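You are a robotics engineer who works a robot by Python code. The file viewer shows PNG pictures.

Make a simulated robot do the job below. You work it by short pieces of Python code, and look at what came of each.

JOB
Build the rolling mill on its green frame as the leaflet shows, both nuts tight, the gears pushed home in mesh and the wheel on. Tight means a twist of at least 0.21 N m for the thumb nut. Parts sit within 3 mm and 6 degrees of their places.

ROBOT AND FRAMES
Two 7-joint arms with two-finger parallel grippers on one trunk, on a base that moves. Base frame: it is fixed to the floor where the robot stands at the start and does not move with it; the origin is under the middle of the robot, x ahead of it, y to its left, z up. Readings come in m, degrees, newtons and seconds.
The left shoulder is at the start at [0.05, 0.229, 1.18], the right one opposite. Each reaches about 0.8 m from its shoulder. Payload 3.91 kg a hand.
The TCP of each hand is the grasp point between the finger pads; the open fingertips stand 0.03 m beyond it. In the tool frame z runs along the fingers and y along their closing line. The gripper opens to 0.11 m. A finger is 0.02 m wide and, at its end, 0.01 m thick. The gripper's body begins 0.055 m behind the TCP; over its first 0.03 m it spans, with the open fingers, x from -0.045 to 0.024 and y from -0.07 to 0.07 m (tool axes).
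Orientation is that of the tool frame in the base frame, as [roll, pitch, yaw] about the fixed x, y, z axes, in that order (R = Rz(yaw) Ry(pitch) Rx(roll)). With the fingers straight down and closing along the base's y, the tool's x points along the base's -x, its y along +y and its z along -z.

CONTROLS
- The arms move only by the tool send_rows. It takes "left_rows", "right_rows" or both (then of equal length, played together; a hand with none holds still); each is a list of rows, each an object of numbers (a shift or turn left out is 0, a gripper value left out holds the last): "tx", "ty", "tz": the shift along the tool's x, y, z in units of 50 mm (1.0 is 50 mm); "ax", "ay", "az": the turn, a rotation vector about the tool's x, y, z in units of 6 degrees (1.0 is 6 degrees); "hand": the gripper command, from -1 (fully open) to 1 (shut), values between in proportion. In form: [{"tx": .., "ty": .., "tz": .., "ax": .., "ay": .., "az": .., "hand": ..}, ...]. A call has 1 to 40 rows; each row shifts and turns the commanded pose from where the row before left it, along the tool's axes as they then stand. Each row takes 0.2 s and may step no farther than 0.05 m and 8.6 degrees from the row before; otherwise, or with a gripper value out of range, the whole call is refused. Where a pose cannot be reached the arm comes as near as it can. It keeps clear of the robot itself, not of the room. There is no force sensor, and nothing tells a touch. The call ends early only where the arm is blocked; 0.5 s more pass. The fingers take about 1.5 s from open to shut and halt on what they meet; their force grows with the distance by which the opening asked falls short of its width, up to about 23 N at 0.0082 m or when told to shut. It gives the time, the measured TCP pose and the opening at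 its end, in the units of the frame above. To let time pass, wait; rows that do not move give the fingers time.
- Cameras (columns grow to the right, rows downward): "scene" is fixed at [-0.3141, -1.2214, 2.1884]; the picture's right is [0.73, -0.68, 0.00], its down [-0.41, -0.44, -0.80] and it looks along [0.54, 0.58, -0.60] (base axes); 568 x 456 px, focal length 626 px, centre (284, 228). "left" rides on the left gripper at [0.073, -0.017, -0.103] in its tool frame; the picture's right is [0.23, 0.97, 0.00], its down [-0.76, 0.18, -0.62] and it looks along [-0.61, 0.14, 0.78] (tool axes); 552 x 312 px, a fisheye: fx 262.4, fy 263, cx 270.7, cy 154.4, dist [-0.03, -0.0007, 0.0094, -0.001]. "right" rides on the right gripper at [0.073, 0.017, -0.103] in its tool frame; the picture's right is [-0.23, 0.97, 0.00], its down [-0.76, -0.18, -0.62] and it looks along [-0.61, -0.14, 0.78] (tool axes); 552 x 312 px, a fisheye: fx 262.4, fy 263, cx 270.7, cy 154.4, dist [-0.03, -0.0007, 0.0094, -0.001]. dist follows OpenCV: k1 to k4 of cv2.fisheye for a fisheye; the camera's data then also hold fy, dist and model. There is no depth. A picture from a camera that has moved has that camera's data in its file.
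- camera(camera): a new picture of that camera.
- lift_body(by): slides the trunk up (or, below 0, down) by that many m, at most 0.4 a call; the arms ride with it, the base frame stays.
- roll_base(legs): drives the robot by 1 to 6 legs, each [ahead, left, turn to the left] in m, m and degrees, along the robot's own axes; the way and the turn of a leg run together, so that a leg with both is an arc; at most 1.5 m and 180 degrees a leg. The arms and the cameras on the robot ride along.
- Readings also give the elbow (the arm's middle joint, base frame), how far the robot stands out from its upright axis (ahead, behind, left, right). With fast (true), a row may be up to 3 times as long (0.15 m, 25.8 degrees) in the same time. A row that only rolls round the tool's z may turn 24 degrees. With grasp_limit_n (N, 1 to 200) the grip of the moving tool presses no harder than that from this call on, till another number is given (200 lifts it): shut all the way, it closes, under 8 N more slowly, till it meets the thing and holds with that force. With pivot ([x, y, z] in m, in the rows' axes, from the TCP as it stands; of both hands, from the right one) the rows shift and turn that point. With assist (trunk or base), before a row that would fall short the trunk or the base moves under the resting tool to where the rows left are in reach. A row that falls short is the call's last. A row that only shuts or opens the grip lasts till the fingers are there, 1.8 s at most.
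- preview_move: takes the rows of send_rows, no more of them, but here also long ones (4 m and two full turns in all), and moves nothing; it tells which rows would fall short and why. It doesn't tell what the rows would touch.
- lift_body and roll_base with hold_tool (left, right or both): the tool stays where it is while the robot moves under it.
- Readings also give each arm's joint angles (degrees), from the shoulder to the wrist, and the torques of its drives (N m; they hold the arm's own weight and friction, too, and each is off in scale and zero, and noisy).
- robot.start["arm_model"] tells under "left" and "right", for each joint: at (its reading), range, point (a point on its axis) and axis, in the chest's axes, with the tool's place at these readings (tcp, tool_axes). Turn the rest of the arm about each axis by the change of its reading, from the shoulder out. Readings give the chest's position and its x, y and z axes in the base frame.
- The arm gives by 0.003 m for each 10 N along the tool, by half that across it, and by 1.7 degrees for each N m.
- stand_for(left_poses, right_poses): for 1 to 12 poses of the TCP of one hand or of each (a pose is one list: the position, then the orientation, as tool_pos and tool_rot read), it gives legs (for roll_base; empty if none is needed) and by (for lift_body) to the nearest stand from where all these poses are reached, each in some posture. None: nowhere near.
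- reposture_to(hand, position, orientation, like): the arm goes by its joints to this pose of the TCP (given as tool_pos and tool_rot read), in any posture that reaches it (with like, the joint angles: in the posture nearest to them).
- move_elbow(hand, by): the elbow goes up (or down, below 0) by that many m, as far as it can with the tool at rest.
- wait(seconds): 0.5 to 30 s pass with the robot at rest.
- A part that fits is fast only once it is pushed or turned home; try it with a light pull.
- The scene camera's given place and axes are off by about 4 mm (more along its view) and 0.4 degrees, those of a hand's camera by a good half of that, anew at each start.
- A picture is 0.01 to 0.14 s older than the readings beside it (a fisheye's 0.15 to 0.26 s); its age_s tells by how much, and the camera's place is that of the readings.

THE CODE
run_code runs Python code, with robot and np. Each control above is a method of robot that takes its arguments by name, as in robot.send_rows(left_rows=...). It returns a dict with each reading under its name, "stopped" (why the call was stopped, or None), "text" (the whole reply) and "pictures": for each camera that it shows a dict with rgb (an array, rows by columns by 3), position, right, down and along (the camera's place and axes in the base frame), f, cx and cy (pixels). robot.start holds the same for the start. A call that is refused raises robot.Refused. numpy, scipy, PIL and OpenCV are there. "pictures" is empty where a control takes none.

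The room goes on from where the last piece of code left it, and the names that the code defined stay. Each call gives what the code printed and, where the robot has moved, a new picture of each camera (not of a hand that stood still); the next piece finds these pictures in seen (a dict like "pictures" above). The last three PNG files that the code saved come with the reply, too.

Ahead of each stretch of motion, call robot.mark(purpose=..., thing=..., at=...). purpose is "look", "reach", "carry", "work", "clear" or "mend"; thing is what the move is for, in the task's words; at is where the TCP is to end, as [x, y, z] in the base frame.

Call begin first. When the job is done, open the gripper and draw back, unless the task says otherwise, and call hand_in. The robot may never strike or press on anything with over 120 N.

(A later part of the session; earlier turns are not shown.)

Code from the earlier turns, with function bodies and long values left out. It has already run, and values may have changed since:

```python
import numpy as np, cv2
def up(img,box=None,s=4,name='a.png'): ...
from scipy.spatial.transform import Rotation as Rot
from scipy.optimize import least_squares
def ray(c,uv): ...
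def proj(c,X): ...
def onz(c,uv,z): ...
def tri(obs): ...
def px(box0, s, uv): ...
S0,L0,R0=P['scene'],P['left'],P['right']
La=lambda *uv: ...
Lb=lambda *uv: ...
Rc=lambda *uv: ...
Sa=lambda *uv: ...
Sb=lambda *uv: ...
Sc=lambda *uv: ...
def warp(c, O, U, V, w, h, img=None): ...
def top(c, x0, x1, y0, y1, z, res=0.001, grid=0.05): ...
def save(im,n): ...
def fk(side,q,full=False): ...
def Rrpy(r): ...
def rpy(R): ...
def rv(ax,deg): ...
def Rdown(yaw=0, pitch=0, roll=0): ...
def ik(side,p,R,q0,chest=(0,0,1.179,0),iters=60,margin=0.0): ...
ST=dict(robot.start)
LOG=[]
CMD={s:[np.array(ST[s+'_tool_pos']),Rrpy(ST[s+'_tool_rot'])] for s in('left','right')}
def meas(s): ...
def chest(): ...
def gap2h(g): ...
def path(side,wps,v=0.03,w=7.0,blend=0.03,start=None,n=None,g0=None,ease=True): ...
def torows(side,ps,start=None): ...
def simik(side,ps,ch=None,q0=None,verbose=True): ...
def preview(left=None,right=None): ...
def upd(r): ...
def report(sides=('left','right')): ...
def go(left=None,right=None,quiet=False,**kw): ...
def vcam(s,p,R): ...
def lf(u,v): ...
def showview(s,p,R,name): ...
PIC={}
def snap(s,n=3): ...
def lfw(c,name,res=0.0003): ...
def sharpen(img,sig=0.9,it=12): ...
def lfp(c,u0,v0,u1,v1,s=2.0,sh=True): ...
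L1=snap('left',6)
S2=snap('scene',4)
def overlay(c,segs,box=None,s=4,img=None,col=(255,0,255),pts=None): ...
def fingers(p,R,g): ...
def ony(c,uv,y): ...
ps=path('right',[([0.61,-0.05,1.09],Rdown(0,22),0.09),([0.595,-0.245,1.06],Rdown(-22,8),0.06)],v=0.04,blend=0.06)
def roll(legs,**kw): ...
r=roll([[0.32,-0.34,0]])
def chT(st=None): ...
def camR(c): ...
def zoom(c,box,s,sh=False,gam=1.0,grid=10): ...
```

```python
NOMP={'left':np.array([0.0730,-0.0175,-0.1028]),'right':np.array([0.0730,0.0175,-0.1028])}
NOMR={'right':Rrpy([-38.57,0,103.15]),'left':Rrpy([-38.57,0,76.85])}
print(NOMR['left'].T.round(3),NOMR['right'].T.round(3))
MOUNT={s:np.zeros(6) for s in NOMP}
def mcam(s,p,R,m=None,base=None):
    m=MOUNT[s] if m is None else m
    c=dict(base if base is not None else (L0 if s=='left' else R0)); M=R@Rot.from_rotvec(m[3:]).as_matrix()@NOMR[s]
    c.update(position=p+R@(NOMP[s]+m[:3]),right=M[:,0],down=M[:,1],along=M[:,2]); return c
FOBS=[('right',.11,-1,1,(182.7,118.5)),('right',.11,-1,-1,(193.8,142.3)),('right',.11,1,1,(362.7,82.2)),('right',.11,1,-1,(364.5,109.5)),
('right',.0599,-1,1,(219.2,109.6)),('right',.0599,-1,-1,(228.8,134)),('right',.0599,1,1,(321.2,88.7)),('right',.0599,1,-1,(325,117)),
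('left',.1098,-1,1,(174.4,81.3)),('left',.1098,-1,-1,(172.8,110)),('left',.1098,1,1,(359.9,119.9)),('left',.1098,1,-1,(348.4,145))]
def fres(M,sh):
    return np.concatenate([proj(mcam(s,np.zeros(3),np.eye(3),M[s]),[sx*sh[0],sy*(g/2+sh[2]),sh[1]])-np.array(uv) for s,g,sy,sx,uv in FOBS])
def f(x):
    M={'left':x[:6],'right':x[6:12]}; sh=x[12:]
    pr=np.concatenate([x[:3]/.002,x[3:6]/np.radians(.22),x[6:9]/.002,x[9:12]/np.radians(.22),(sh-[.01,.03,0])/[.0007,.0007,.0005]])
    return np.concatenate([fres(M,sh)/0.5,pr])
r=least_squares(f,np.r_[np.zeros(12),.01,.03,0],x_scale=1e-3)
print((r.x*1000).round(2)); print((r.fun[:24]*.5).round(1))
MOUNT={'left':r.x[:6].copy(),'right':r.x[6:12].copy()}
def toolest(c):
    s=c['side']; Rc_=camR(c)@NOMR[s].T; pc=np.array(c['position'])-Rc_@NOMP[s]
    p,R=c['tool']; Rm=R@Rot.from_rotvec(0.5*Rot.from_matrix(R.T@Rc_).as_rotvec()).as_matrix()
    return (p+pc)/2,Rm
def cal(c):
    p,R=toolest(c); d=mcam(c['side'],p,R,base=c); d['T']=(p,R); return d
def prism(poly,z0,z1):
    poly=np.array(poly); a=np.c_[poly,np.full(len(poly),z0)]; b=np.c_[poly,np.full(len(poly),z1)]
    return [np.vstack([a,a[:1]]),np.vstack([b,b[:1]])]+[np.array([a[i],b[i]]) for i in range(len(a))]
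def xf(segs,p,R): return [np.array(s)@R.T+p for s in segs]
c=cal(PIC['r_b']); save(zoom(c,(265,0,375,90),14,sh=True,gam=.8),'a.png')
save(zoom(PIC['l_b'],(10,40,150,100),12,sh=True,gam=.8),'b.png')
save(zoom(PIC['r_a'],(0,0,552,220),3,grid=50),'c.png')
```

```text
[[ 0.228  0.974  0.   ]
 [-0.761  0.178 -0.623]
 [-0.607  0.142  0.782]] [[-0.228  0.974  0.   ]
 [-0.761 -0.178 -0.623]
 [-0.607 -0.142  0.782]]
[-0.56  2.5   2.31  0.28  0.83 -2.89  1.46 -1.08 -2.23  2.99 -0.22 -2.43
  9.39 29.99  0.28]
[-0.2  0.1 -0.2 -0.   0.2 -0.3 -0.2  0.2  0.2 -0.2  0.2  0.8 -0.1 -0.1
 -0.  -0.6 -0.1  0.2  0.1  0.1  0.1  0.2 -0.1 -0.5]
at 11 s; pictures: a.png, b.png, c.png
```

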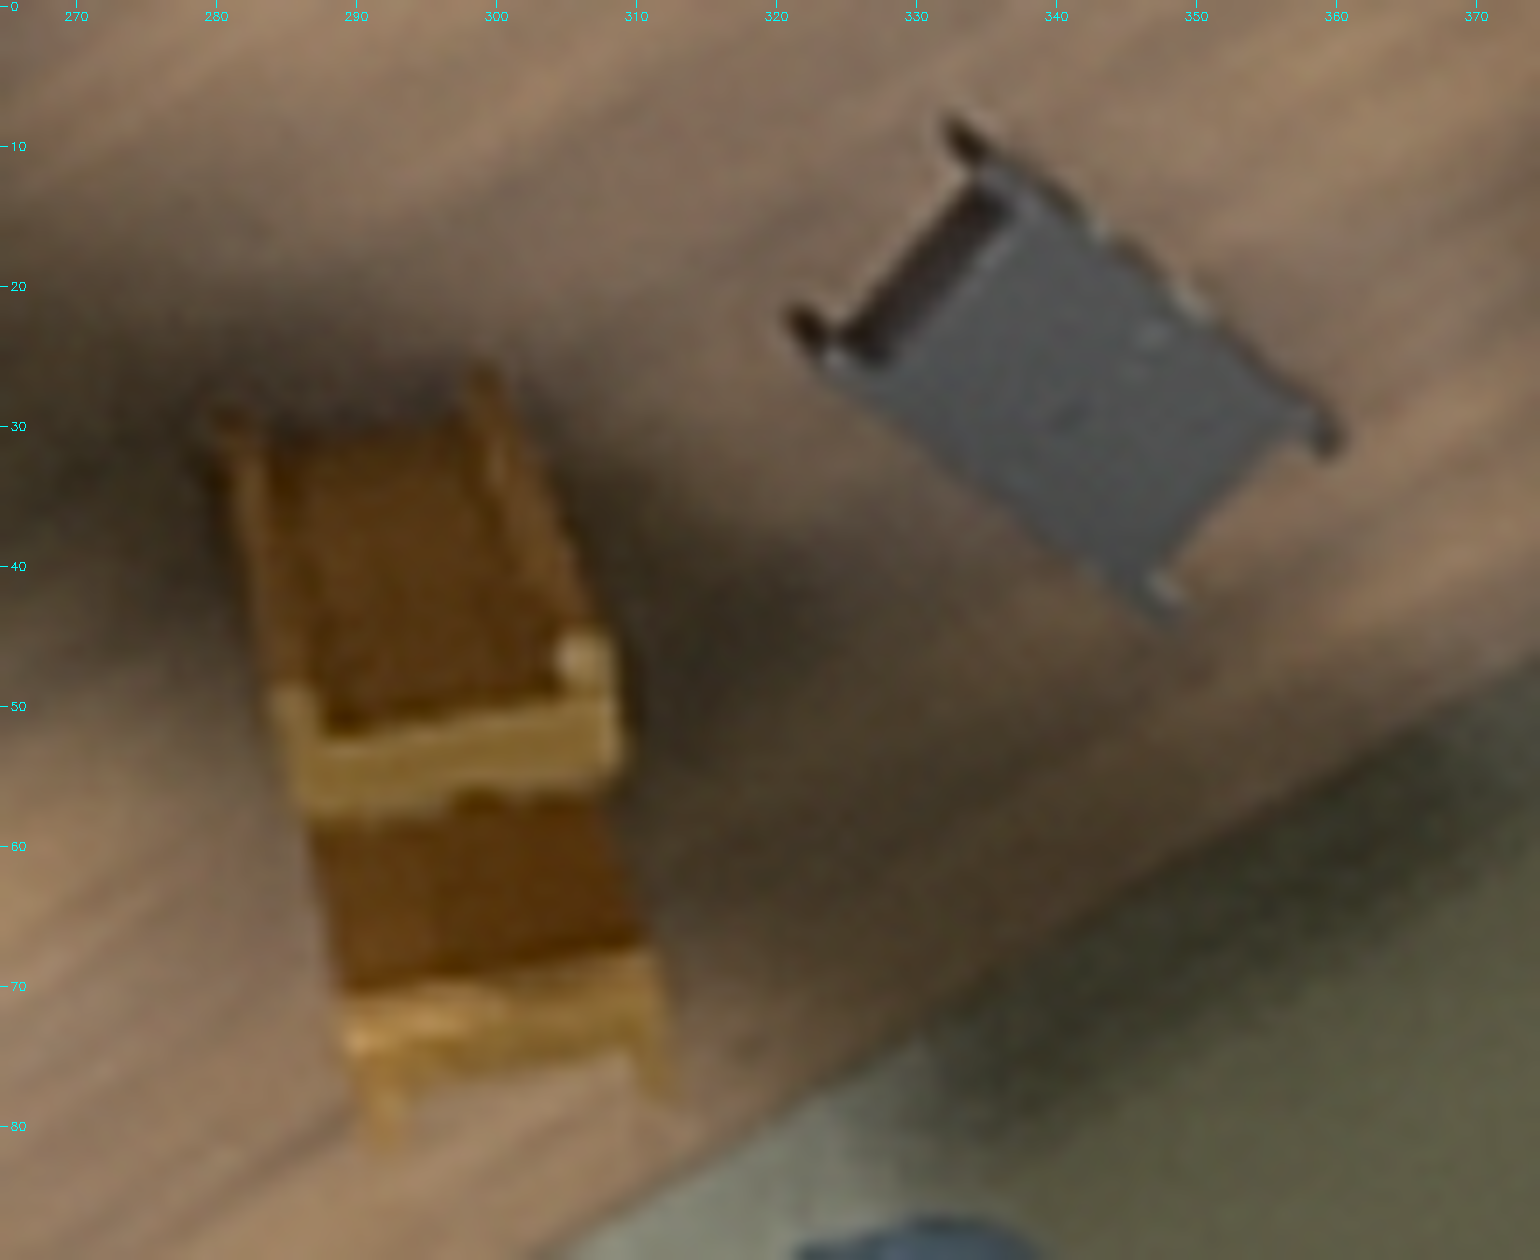

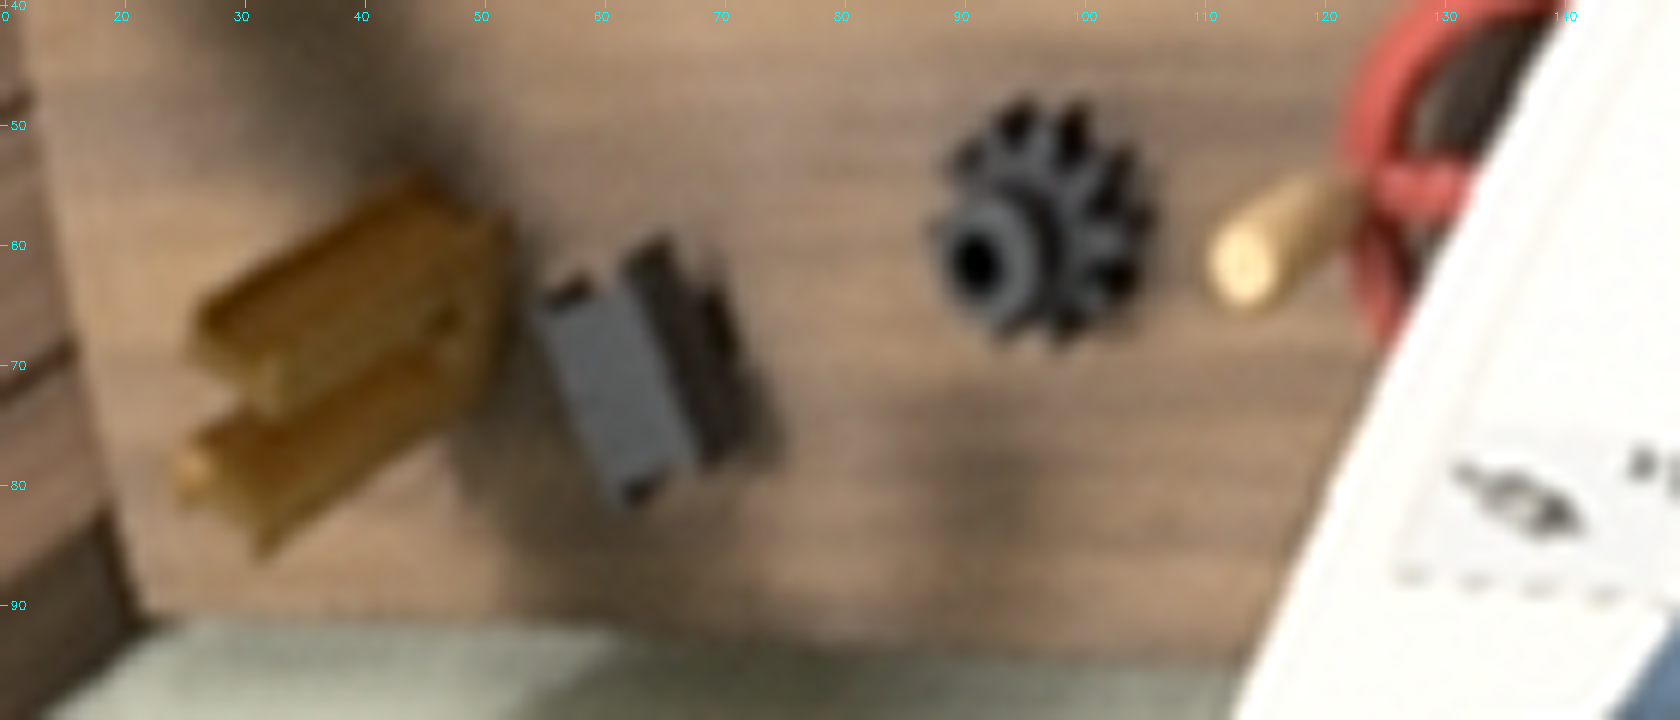

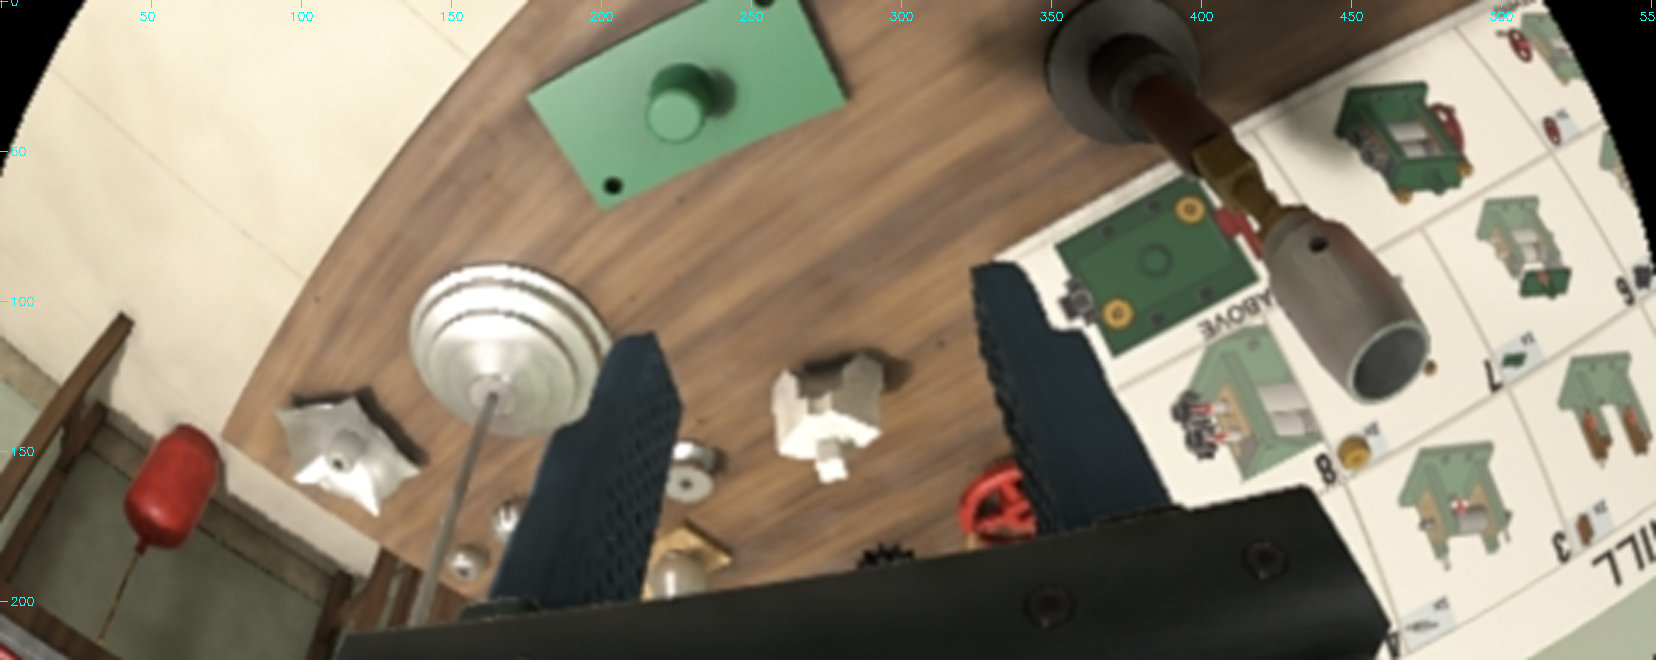

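```python
def perturb(c,d):
    c=dict(c); M=Rot.from_rotvec(d[3:]).as_matrix()
    c.update(position=np.array(c['position'])+d[:3],right=M@c['right'],down=M@c['down'],along=M@c['along']); return c
def fitpts(obs,x0,pri=None,cams=None,sp=0.0007,sr=0.1,verbose=True):
    """obs: list of (camkey, fn(x)->X, uv[,sigma]); x0: dict of params; pri: dict name->sigma"""
    ks=list(x0); ck=sorted({o[0] for o in obs}); n=len(ks); pri=pri or {}
    def f(z):
        x=dict(zip(ks,z[:n])); cs={k:perturb(cams[k],z[n+6*i:n+6*i+6]) for i,k in enumerate(ck)}
        res=[(proj(cs[o[0]],o[1](x))-np.array(o[2]))/(o[3] if len(o)>3 else 0.6) for o in obs]
        for i,k in enumerate(ck):
            a,b=(0.003,0.25) if cams[k].get('model')!='fisheye' else (sp,sr)
            res.append(z[n+6*i:n+6*i+6]/np.array([a]*3+[np.radians(b)]*3))
        res.append(np.array([(x[k]-x0[k])/s for k,s in pri.items()]))
        return np.concatenate(res)
    z0=np.r_[[x0[k] for k in ks],np.zeros(6*len(ck))]
    r=least_squares(f,z0,x_scale='jac',loss='soft_l1',f_scale=2.0)
    sd=np.sqrt(np.diag(np.linalg.pinv(r.jac.T@r.jac)))
    x=dict(zip(ks,r.x[:n]))
    if verbose:
        print({k:'%.4f±%.4f'%(x[k],sd[i]) for i,k in enumerate(ks)}); print('res',(r.fun[:2*len(obs)]).round(1).tolist())
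        for i,k in enumerate(ck): print('  ',k,(r.x[n+6*i:n+6*i+3]*1000).round(1),np.degrees(r.x[n+6*i+3:n+6*i+6]).round(2))
    return x,{k:perturb(cams[k],r.x[n+6*i:n+6*i+6]) for i,k in enumerate(ck)}
def W(x,l): return np.array([x['x'],x['y'],x['z']])+rv([0,0,1],x['yaw'])@np.array(l)
def bp(u,v,w): return lambda x:W(x,[np.sign(u)*x[{1:'a',2:'g',3:'s'}[abs(u)]],np.sign(v)*x[{1:'b',2:'bi'}[abs(v)]],w*x['h']])
C={'r_b':cal(PIC['r_b']),'l_b':cal(PIC['l_b']),'S':S2}
sz=lambda *uv:px((420,295),18,uv)
obsB=[('r_b',bp(-1,-1,0),(279.8,28.5)),('r_b',bp(-1,1,0),(300.3,25.5)),('r_b',bp(-1,-1,1),(283.8,49)),('r_b',bp(-1,1,1),(308,44.8)),('r_b',bp(1,-1,1),(291,82)),('r_b',bp(1,1,1),(312.7,78.5)),
('r_b',bp(-3,-1,1),(286,58.5)),('r_b',bp(-3,1,1),(309.3,55)),('r_b',bp(3,-1,1),(289,70.8)),('r_b',bp(3,1,1),(311,67.2)),('r_b',bp(-2,-2,1),(287.5,52.2)),('r_b',bp(-2,2,1),(304.7,49.6)),('r_b',bp(2,-2,1),(293.4,77.3)),('r_b',bp(2,2,1),(309.6,74.7)),
('l_b',bp(1,1,1),(31.3,86.3),1),('l_b',bp(1,-1,1),(24.5,81),1),('l_b',bp(-1,-1,1),(25.8,66.8),1),('l_b',bp(-1,-1,0),(45,54),1),('l_b',bp(-1,1,0),(52.3,57.3),1),
('S',bp(-1,-1,0),sz(550,715)),('S',bp(1,-1,0),sz(790,645)),('S',bp(-1,1,0),sz(475,605)),('S',bp(-1,1,1),sz(533,293)),('S',bp(-1,-1,1),sz(615,413)),('S',bp(1,1,1),sz(775,233)),('S',bp(1,-1,1),sz(868,335))]
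xB,cB=fitpts(obsB,dict(x=.969,y=-.6,z=.797,yaw=-22,a=.023,b=.013,h=.075,s=.009,g=.017,bi=.01),cams=C,pri={'z':0.004})
```

```text
{'x': '0.9740±0.0013', 'y': '-0.5873±0.0011', 'z': '0.7984±0.0024', 'yaw': '-22.9807±0.5447', 'a': '0.0233±0.0004', 'b': '0.0140±0.0003', 'h': '0.0721±0.0013', 's': '0.0086±0.0005', 'g': '0.0177±0.0005', 'bi': '0.0102±0.0004'}
res [0.6, 1.0, -0.9, 0.1, 0.3, -0.7, -0.7, -0.6, -0.3, -0.7, 0.0, -1.3, 0.4, 1.5, 0.1, 0.6, -0.3, 1.4, 0.4, 0.9, 0.8, -0.1, 0.7, -0.8, -0.6, -0.0, -0.7, -0.4, 0.1, 0.5, -0.4, 0.8, -0.4, -2.0, 0.4, -1.1, 0.4, 0.0, 0.2, 0.1, 0.2, 0.2, -1.0, -0.3, -0.2, 0.2, 0.7, -0.4, -0.1, -0.4, -0.0, 0.5]
   S [0.2 0.9 0.8] [ 0.25 -0.14  0.14]
   l_b [-0.3  0.  -0.1] [ 0.02  0.04 -0.04]
   r_b [ 0.2 -0.1 -0. ] [-0.02 -0.03 -0.  ]
at 11 s; pictures: none, as the robot has not moved
```

```python
def sync(s,c=None):
    c=snap(s,1) if c is None else c
    p,R=toolest(c); CMD[s]=[p.copy(),R.copy()]
def roll(legs,**kw):
    p0,R0_=chT(); r=robot.roll_base(legs=legs,**kw); upd(r)
    for s in('left','right'): sync(s)
    print('stopped',r['stopped'],'chest',ST['chest position'],rpy(chT()[1]).round(2)); return r
def chest(): return tuple(ST['chest position'])+(rpy(chT()[1])[2],)
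sync('right',PIC['r_b']); sync('left',PIC['l_b'])
gB=W(xB,[-0.016,0,xB['h']-0.003]); RB=Rdown(xB['yaw'],8)
robot.mark(purpose='reach',thing='brass bearing (far right)',at=gB.round(4).tolist())
ps=path('right',[(gB+[-0.004,0.002,0.06],RB,0.055)],v=0.03)
simik('right',ps+path('right',[(gB,RB)],start=ps[-1][:2])); preview(right=ps+path('right',[(gB,RB)],start=ps[-1][:2]))
r=go(right=ps); PIC['r_c']=snap('right')
def bearsegs(x):
    a,b,g,bi,s,h=[x[k] for k in('a','b','g','bi','s','h')]
    out=[]
    for sg in(1,-1):
        out+=prism([(sg*s,-b),(sg*a,-b),(sg*a,-bi),(sg*g,-bi),(sg*g,bi),(sg*a,bi),(sg*a,b),(sg*s,b)],0,h)
    return out
c=cal(PIC['r_c'])
save(np.hstack([zoom(c,(240,0,400,130),6,sh=True,gam=.8),overlay(c,xf(bearsegs(xB),W(xB,[0,0,0]),rv([0,0,1],xB['yaw'])),(240,0,400,130),6)]),'a.png')
```

```text
right ik end [  78.   21.  -91.   42. -100.   73. -134.] worst 0.0 0.0 min margin 22.7
every row is in reach
right t 12.6 pos [ 0.956  -0.5796  0.9264] err mm [ 0.8 -0.5 -1.1] rot err [-0.17 -0.15 -0.03] gap 0.0551 
   q [83.5, 24.2, -90.2, 50.3, -99.2, 78.8, -129.9] tau [17.58, -0.27, 4.55, -0.31, -0.23, -0.32, -0.05]
   chest [0.3161, -0.3407, 1.1799] base [0.3188, -0.3418, -0.4]
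at 13 s; pictures: scene, right, a.png
```

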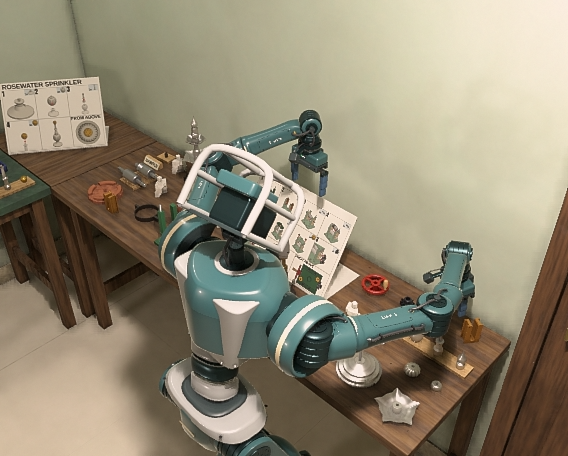

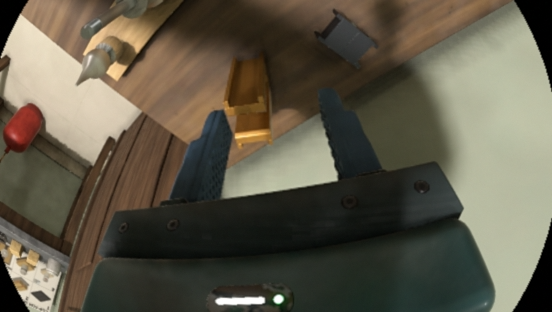

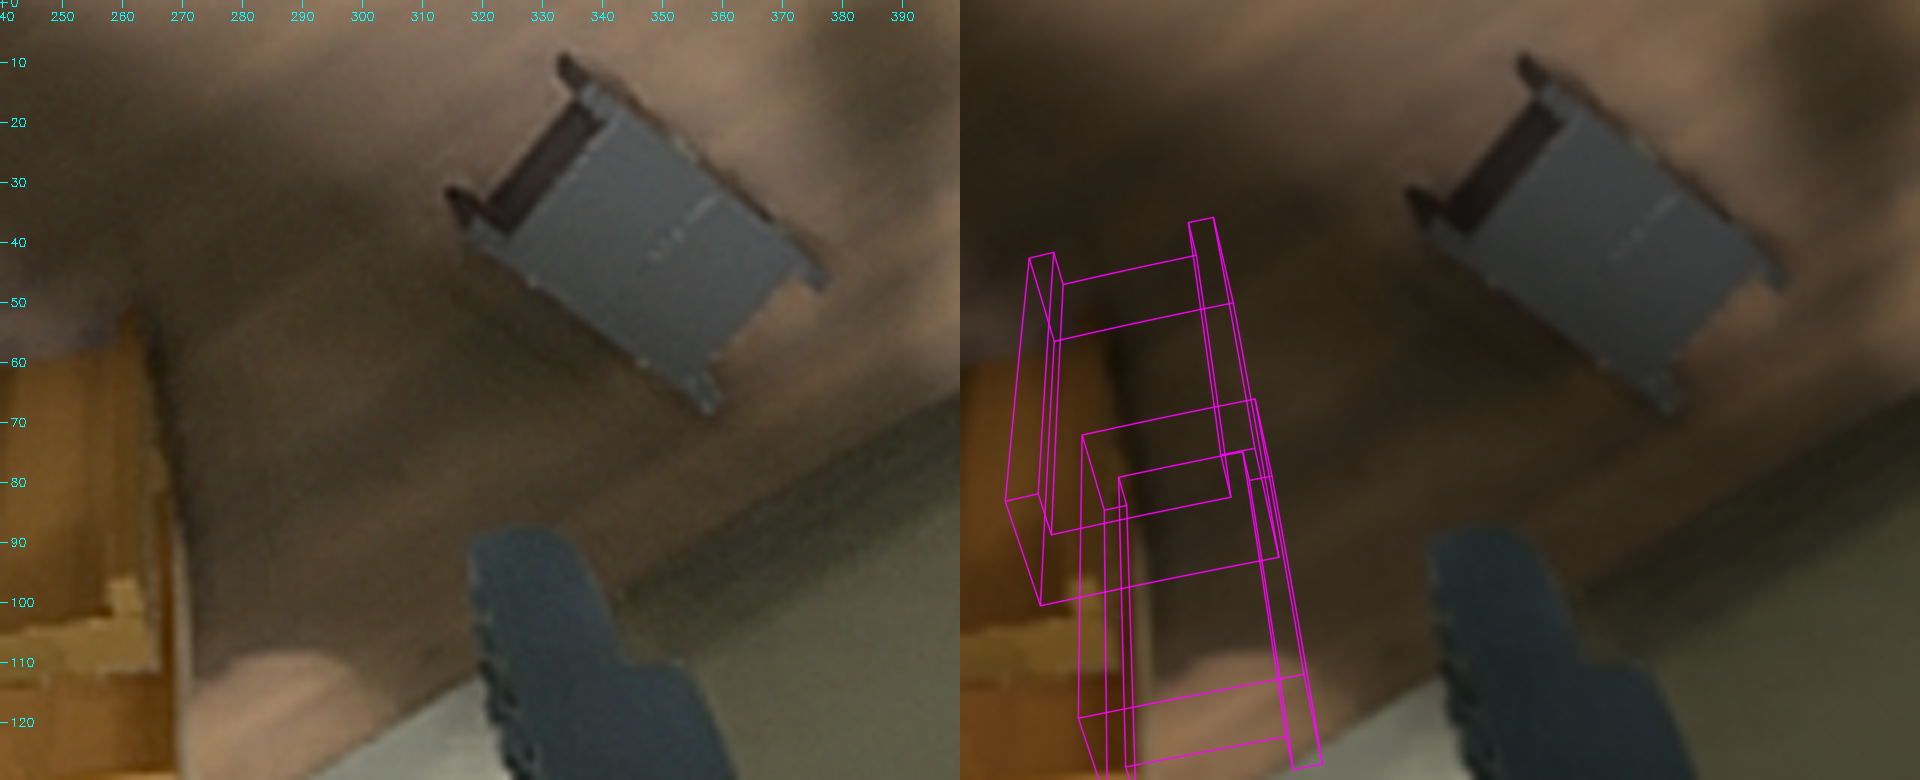

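```python
c2=snap('right',3); print(c2['age_s'],PIC['r_c']['age_s'],PIC['r_b']['age_s'],np.abs(c2['rgb'].astype(float)-PIC['r_c']['rgb']).mean(), c2['position'],PIC['r_c']['position'],PIC['r_b']['position'])
cb=cal(PIC['r_b']); cc=cal(c2); print(cb['position'],cc['position'])
for z in(0.80,0.82):
    print('block',onz(cb,(347.5,44.5),z).round(4),onz(cc,(357,69),z).round(4))
    print('block',onz(cb,(360.3,31),z).round(4),onz(cc,(378,46),z).round(4))
print('corner',onz(cb,px((120,0),4,(526,491)),0.798).round(4))
save(np.hstack([top(cb,0.84,1.06,-0.76,-0.46,0.798,0.0004),top(cc,0.84,1.06,-0.76,-0.46,0.798,0.0004)]),'a.png')
save(np.hstack([top(S2,0.84,1.06,-0.76,-0.46,0.798,0.0004),top(cal(PIC['l_b']),0.84,1.06,-0.76,-0.46,0.798,0.0004)]),'b.png')
```

```text
0.19 0.19 0.19 3.572078610801437 [ 0.8842 -0.5281  1.0186] [ 0.8842 -0.5281  1.0186] [ 0.8357 -0.5397  1.153 ]
[ 0.83356023 -0.54016076  1.15460288] [ 0.88151332 -0.52903545  1.02015936]
block [ 1.0202 -0.5203  0.8   ] [ 1.0267 -0.5233  0.8   ]
block [ 1.0103 -0.4929  0.8   ] [ 1.0149 -0.4935  0.8   ]
block [ 1.0096 -0.5214  0.82  ] [ 1.0135 -0.5238  0.82  ]
block [ 1.0003 -0.4956  0.82  ] [ 1.0028 -0.4967  0.82  ]
corner [ 1.0582 -0.7276  0.798 ]
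at 13 s; pictures: a.png, b.png
```

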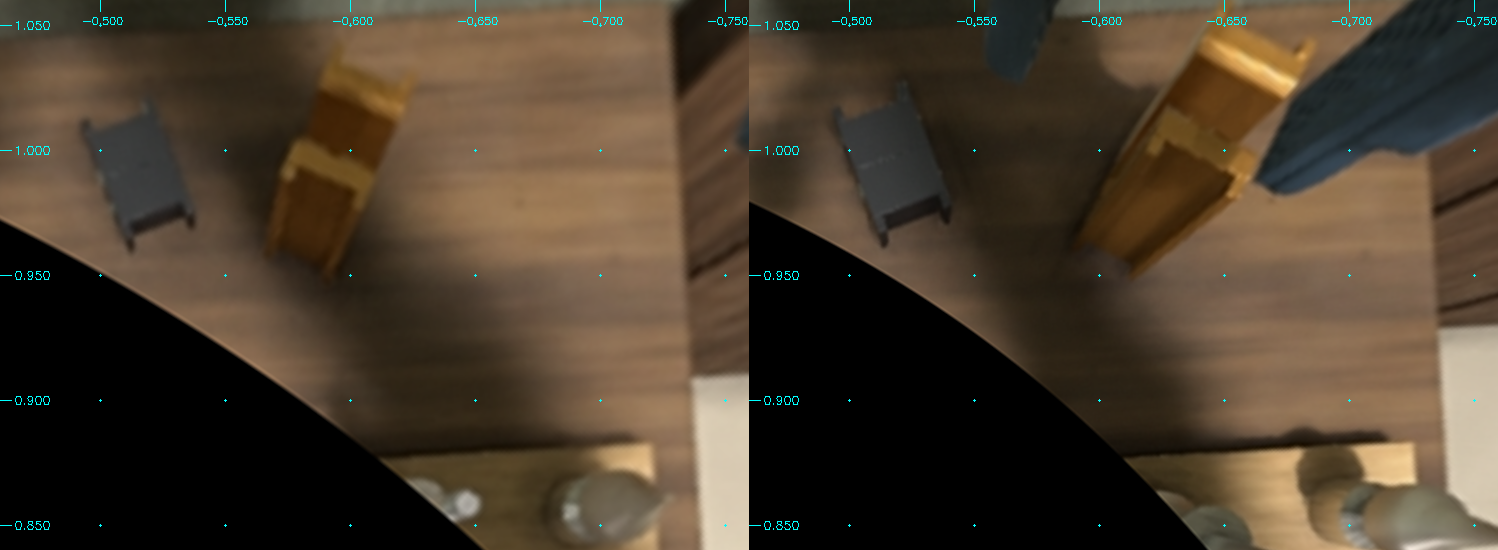

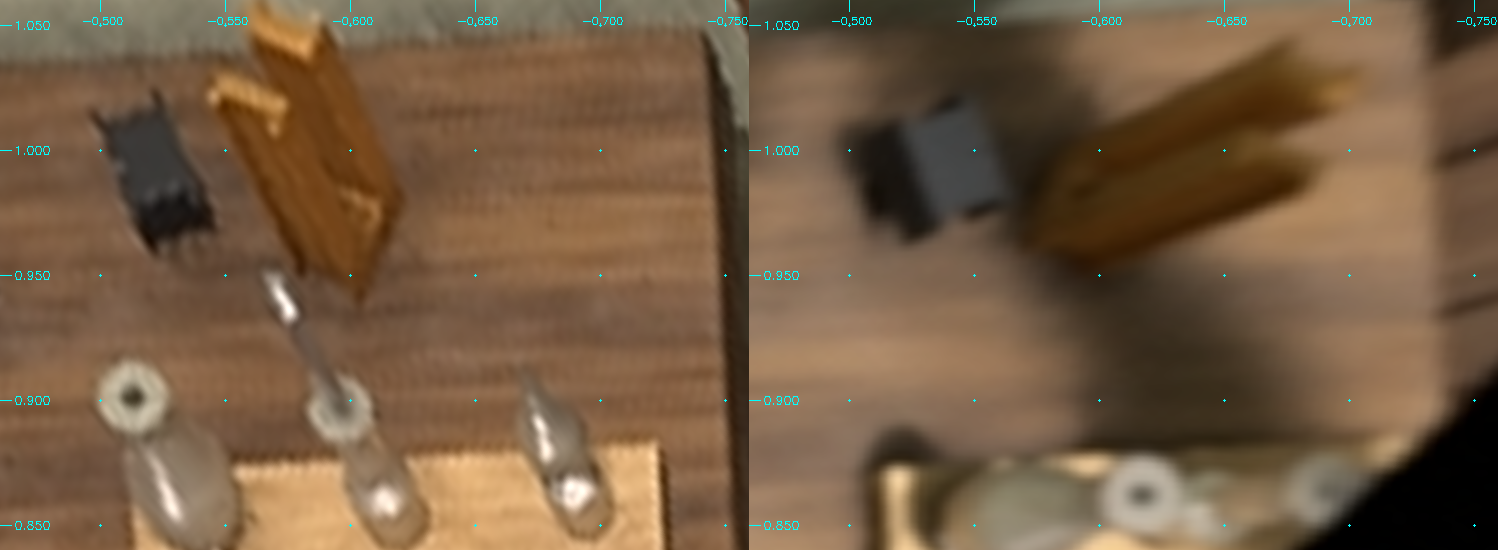

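```python
PIC['r_c2']=snap('right',6); PIC['s_c']=snap('scene',3)
save(zoom(PIC['r_c2'],(205,40,295,160),10,sh=True,gam=.8),'a.png')
save(np.hstack([zoom(S2,(420,295,500,355),11),zoom(PIC['s_c'],(420,295,500,355),11)]),'b.png')
print(np.abs(cv2.GaussianBlur(PIC['r_c2']['rgb'].astype(float)-PIC['r_c']['rgb'],(0,0),1.5)).max())
```

```text
8.355822923677831
at 13 s; pictures: a.png, b.png
```

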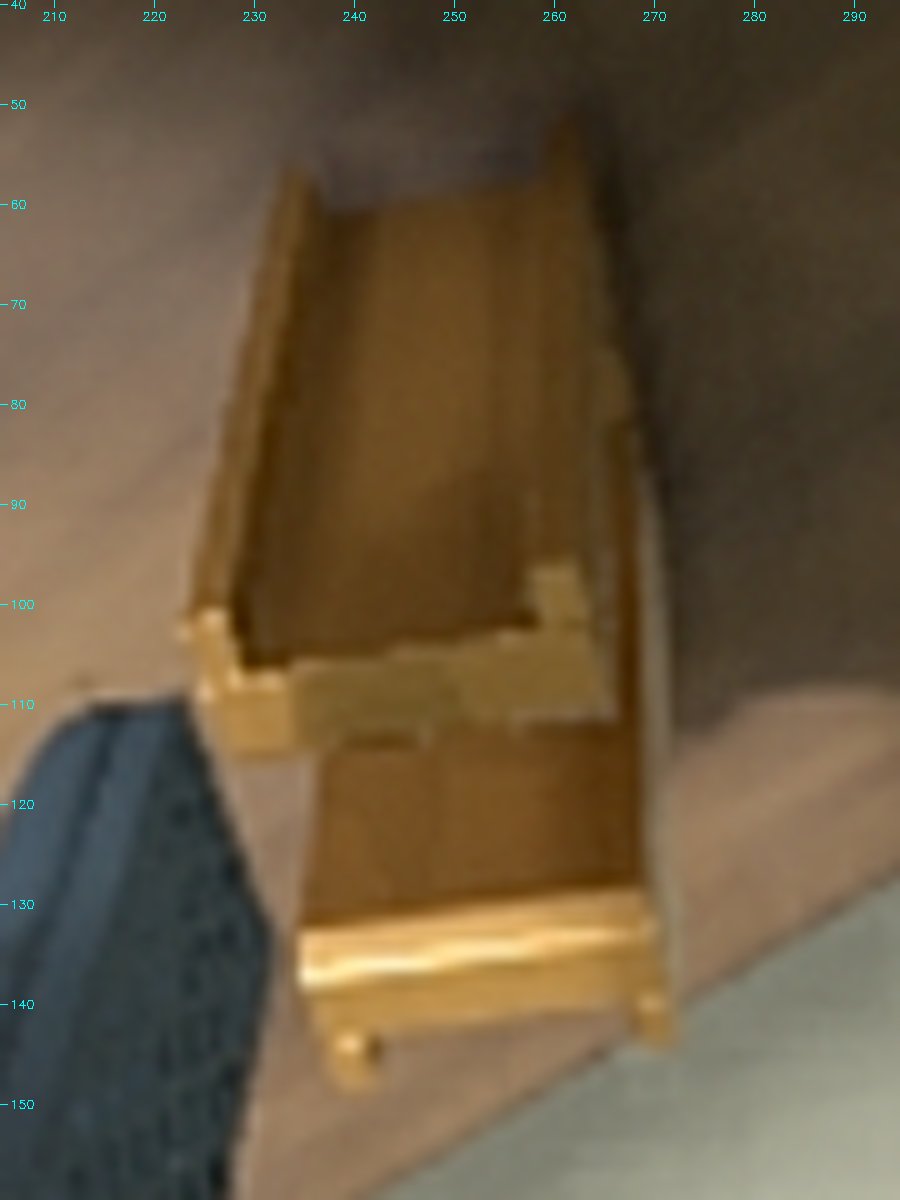

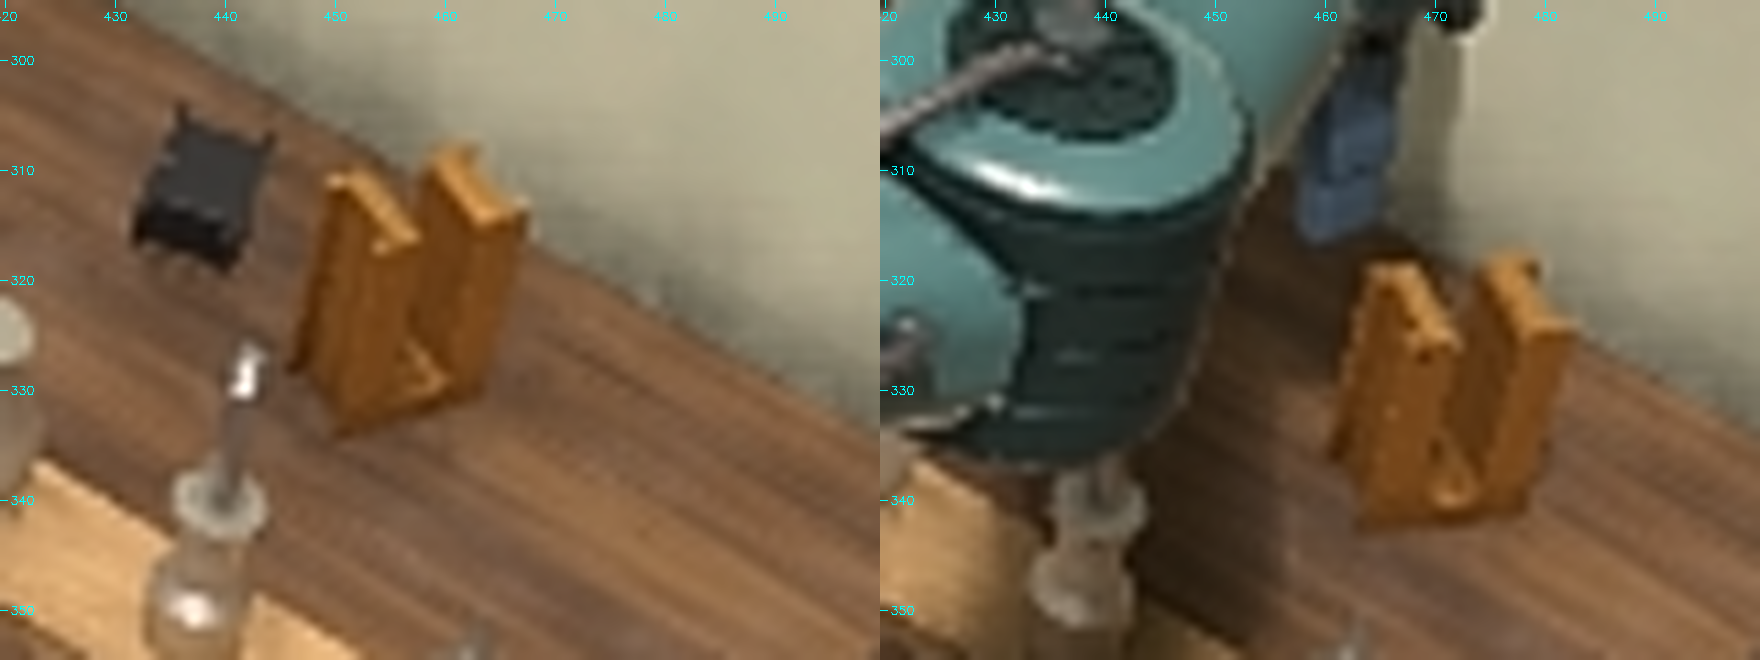

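```python
C['r_c']=cal(PIC['r_c2']); C['S']=PIC['s_c']
obs=[('r_c',bp(-1,-1,0),(232.8,56.3)),('r_c',bp(-1,1,0),(262.8,50.8),1),('r_c',bp(-1,-1,1),(222.7,100.8)),('r_c',bp(-1,1,1),(262.8,95.7)),('r_c',bp(1,-1,1),(238,149)),('r_c',bp(1,1,1),(272.5,144.3)),
('r_c',bp(-3,-1,1),(226.5,115.3)),('r_c',bp(-3,1,1),(266,111.5)),('r_c',bp(3,-1,1),(234.4,132.5)),('r_c',bp(3,1,1),(269.5,128.5)),('r_c',bp(-2,-2,1),(228.7,106.5)),('r_c',bp(-2,2,1),(258.3,102.5)),('r_c',bp(2,-2,1),(241.5,142.8)),('r_c',bp(2,2,1),(267,139.8)),
('r_c',bp(-2,-2,0),(236.8,61)),('r_c',bp(-2,2,0),(258.8,57.7))]
x0=dict(xB)
xB2,_=fitpts(obs,x0,cams=C,pri={'z':0.002,'h':0.0015,'a':0.001,'b':0.001})
for uv in[(462.3,343),(478.3,341.3),(460.3,336.5)]: print(onz(cB['S'],uv,0.798).round(4))
print([W(xB2,l).round(4) for l in([-.0233,-.014,0],[.0233,-.014,0],[-.0233,.014,0])])
```

```text
{'x': '0.9748±0.0012', 'y': '-0.6117±0.0012', 'z': '0.7987±0.0018', 'yaw': '-27.4680±0.3912', 'a': '0.0236±0.0004', 'b': '0.0140±0.0002', 'h': '0.0724±0.0008', 's': '0.0087±0.0005', 'g': '0.0181±0.0004', 'bi': '0.0104±0.0002'}
res [-1.0, 0.3, -0.4, 0.6, -0.4, 0.1, -0.7, -1.9, 0.1, -1.4, -0.1, -0.9, 2.2, 3.4, -0.2, 0.4, -1.4, 3.6, 0.1, 2.1, 1.3, -0.3, 0.3, -1.0, -1.0, -0.2, -0.4, -0.8, 0.9, -0.0, 1.0, -0.6]
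   r_c [ 0. -0. -0.] [ 0. -0.  0.]
[ 0.9444 -0.6361  0.798 ]
[ 0.9851 -0.6645  0.798 ]
[ 0.9621 -0.6168  0.798 ]
[array([ 0.9477, -0.6134,  0.7987]), array([ 0.989 , -0.6349,  0.7987]), array([ 0.9606, -0.5886,  0.7987])]
at 13 s; pictures: none, as the robot has not moved
```

```python
def wait(s=0.5):
    r=robot.wait(seconds=s); upd(r); return r
wait(0.6)
PIC['r_d']=snap('right',4); PIC['s_d']=snap('scene',3); report(('right',))
save(zoom(PIC['r_d'],(130,20,330,190),6,sh=True,gam=.8),'a.png')
save(np.hstack([zoom(PIC['s_c'],(430,300,510,365),11),zoom(PIC['s_d'],(430,300,510,365),11)]),'b.png')
```

```text
right t 13.3 pos [ 0.956  -0.5796  0.9264] err mm [ 0.8 -0.5 -1.1] rot err [-0.17 -0.15 -0.03] gap 0.0551 
   q [83.5, 24.2, -90.2, 50.3, -99.2, 78.8, -129.9] tau [18.27, 1.18, 4.91, 0.09, -0.1, -0.07, 0.0]
   chest [0.3165, -0.3418, 1.1798] base [0.3187, -0.3418, -0.4]
at 13 s; pictures: scene, a.png, b.png
```

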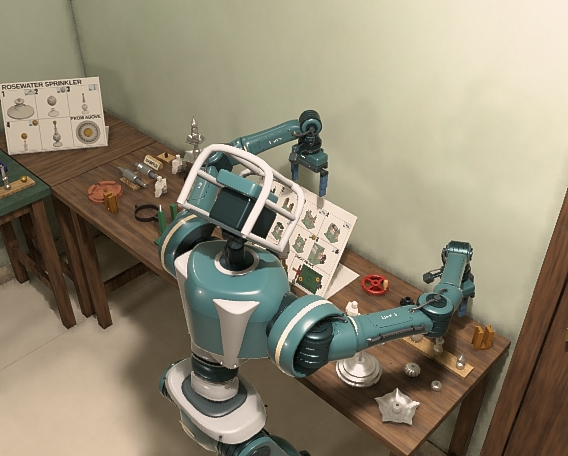

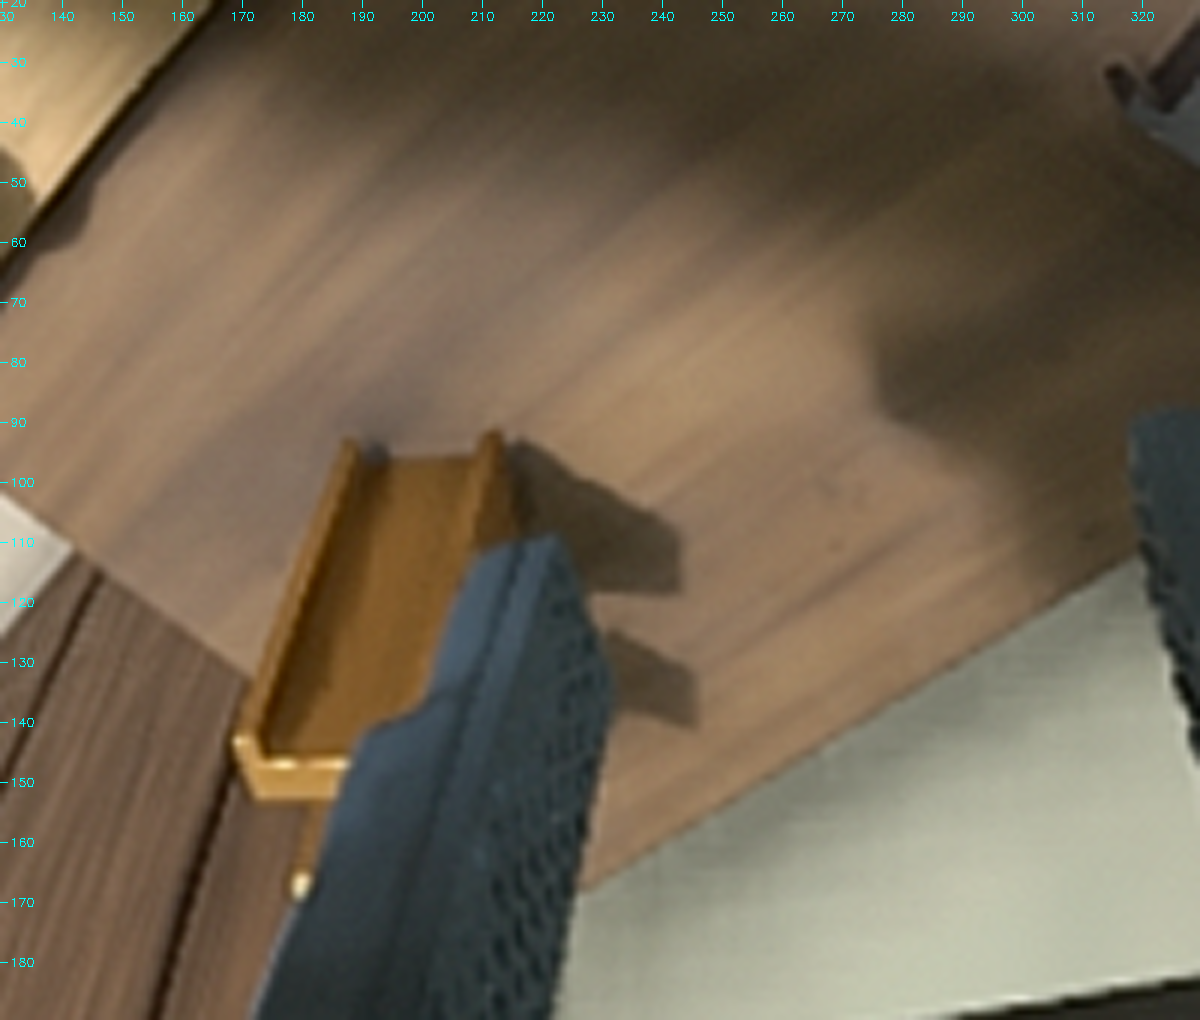

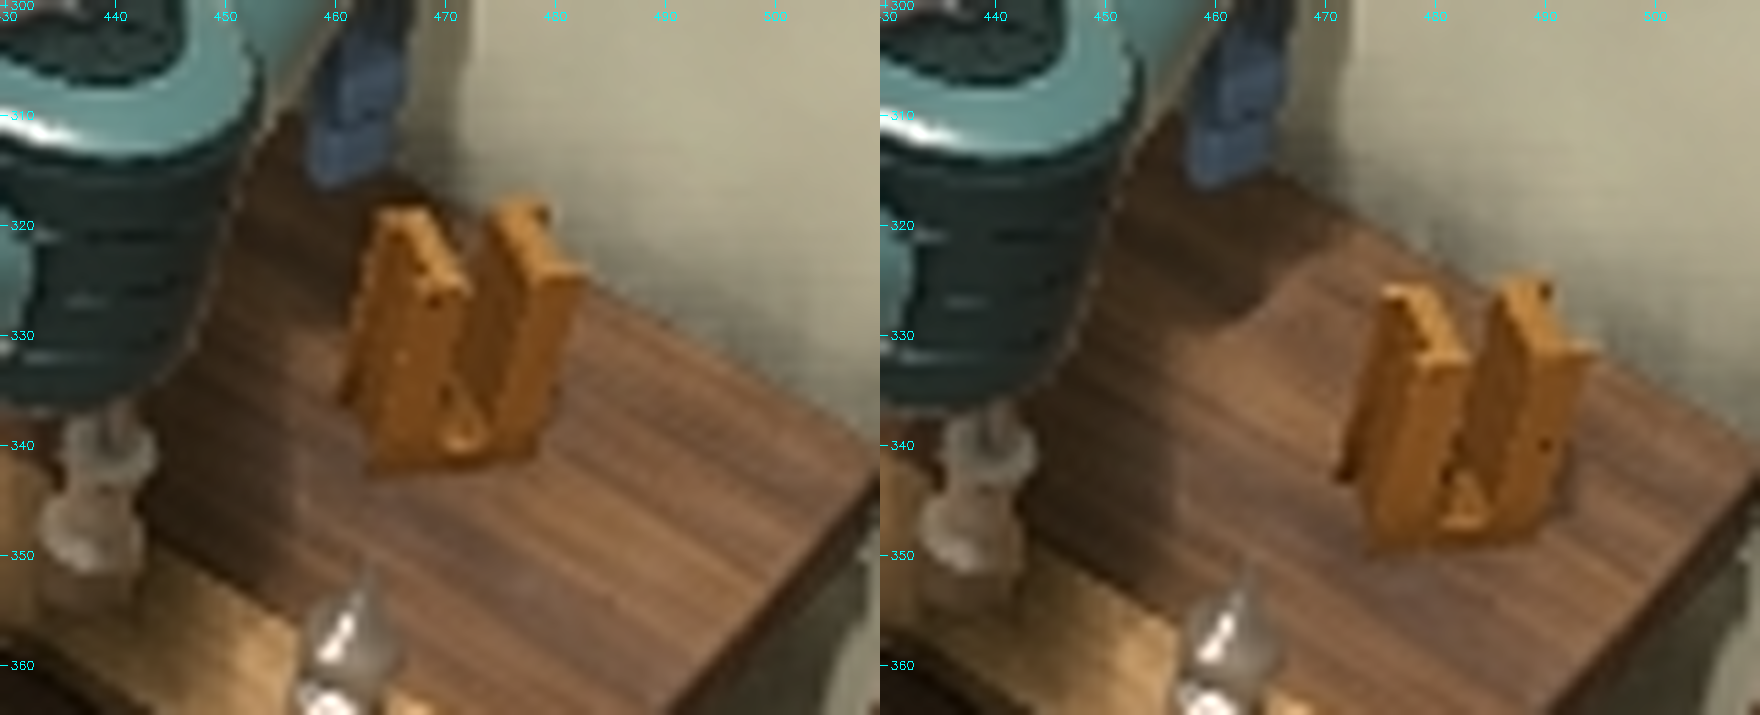

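```python
C['r_d']=cal(PIC['r_d'])
obs=[('r_d',bp(-1,-1,0),(186.8,92.6)),('r_d',bp(-1,1,0),(213.2,91)),('r_d',bp(-1,-1,1),(168.2,142.3)),('r_d',bp(-3,-1,1),(172,153.2)),('r_d',bp(-2,-2,1),(174,146.2)),('r_d',bp(-2,-2,0),(190,96),1),('r_d',bp(-2,2,0),(209.5,95.3),1)]
x0=dict(xB2); x0.update(y=-.67,yaw=-36)
xB3,_=fitpts(obs,x0,cams=C,pri={'z':0.0015,'h':0.001,'a':0.0003,'b':0.0003,'s':.0003,'g':.0003,'bi':.0003})
for uv in[(473.3,350),(489,348.7),(470.8,343.3)]: print(onz(cB['S'],uv,0.798).round(4))
print([W(xB3,l).round(4) for l in([-.0233,-.014,0],[.0233,-.014,0],[-.0233,.014,0])])
gB=W(xB3,[-0.016,0,xB3['h']-0.003]); RB=Rdown(xB3['yaw'],10)
ps=path('right',[(gB+[-0.003,0.002,0.05],RB,0.055),(gB,RB)]); simik('right',ps); preview(right=ps)
```

```text
{'x': '0.9747±0.0011', 'y': '-0.6789±0.0014', 'z': '0.7986±0.0013', 'yaw': '-36.9915±1.4493', 'a': '0.0234±0.0003', 'b': '0.0141±0.0002', 'h': '0.0726±0.0007', 's': '0.0088±0.0003', 'g': '0.0181±0.0003', 'bi': '0.0103±0.0003'}
res [-0.4, -0.3, -0.2, 0.2, -0.2, -1.2, 0.5, 1.1, -0.4, -0.1, 0.8, 0.5, 0.6, 0.3]
   r_d [ 0. -0.  0.] [-0.   -0.01 -0.  ]
[ 0.9449 -0.6739  0.798 ]
[ 0.9831 -0.7024  0.798 ]
[ 0.9619 -0.6539  0.798 ]
[array([ 0.9477, -0.6761,  0.7986]), array([ 0.9849, -0.7041,  0.7986]), array([ 0.9645, -0.6537,  0.7986])]
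right ik end [  78.   27.  -91.   39. -100.   71. -128.] worst 0.0 0.0 min margin 36.3
every row is in reach
at 13 s; pictures: scene
```

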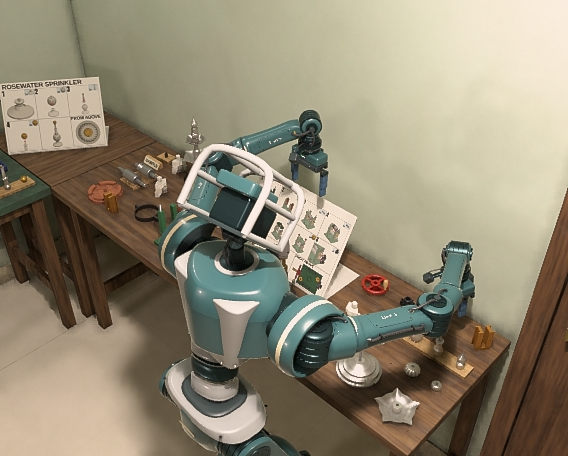

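```python
robot.mark(purpose='reach',thing='brass bearing (far right)',at=gB.round(4).tolist())
RB=Rdown(xB3['yaw'],8)
ps=path('right',[(gB+[-0.003,0.002,0.048],RB,0.055)],v=0.03)
r=go(right=ps); wait(); PIC['r_e']=snap('right',4)
c=cal(PIC['r_e'])
save(np.hstack([zoom(c,(225,25,325,150),8,sh=True,gam=.8),overlay(c,xf(bearsegs(xB3),W(xB3,[0,0,0]),rv([0,0,1],xB3['yaw'])),(225,25,325,150),8)]),'a.png')
```

```text
right t 14.8 pos [ 0.9592 -0.6679  0.9143] err mm [ 0.3 -0.6 -1.9] rot err [ 0.02 -0.14  0.11] gap 0.0551 
   q [82.2, 28.9, -89.6, 43.0, -98.5, 77.6, -128.0] tau [17.87, 0.95, 3.96, -0.5, -0.2, -0.23, 0.03]
   chest [0.3164, -0.3418, 1.1798] base [0.3187, -0.3417, -0.4]
at 15 s; pictures: scene, right, a.png
```

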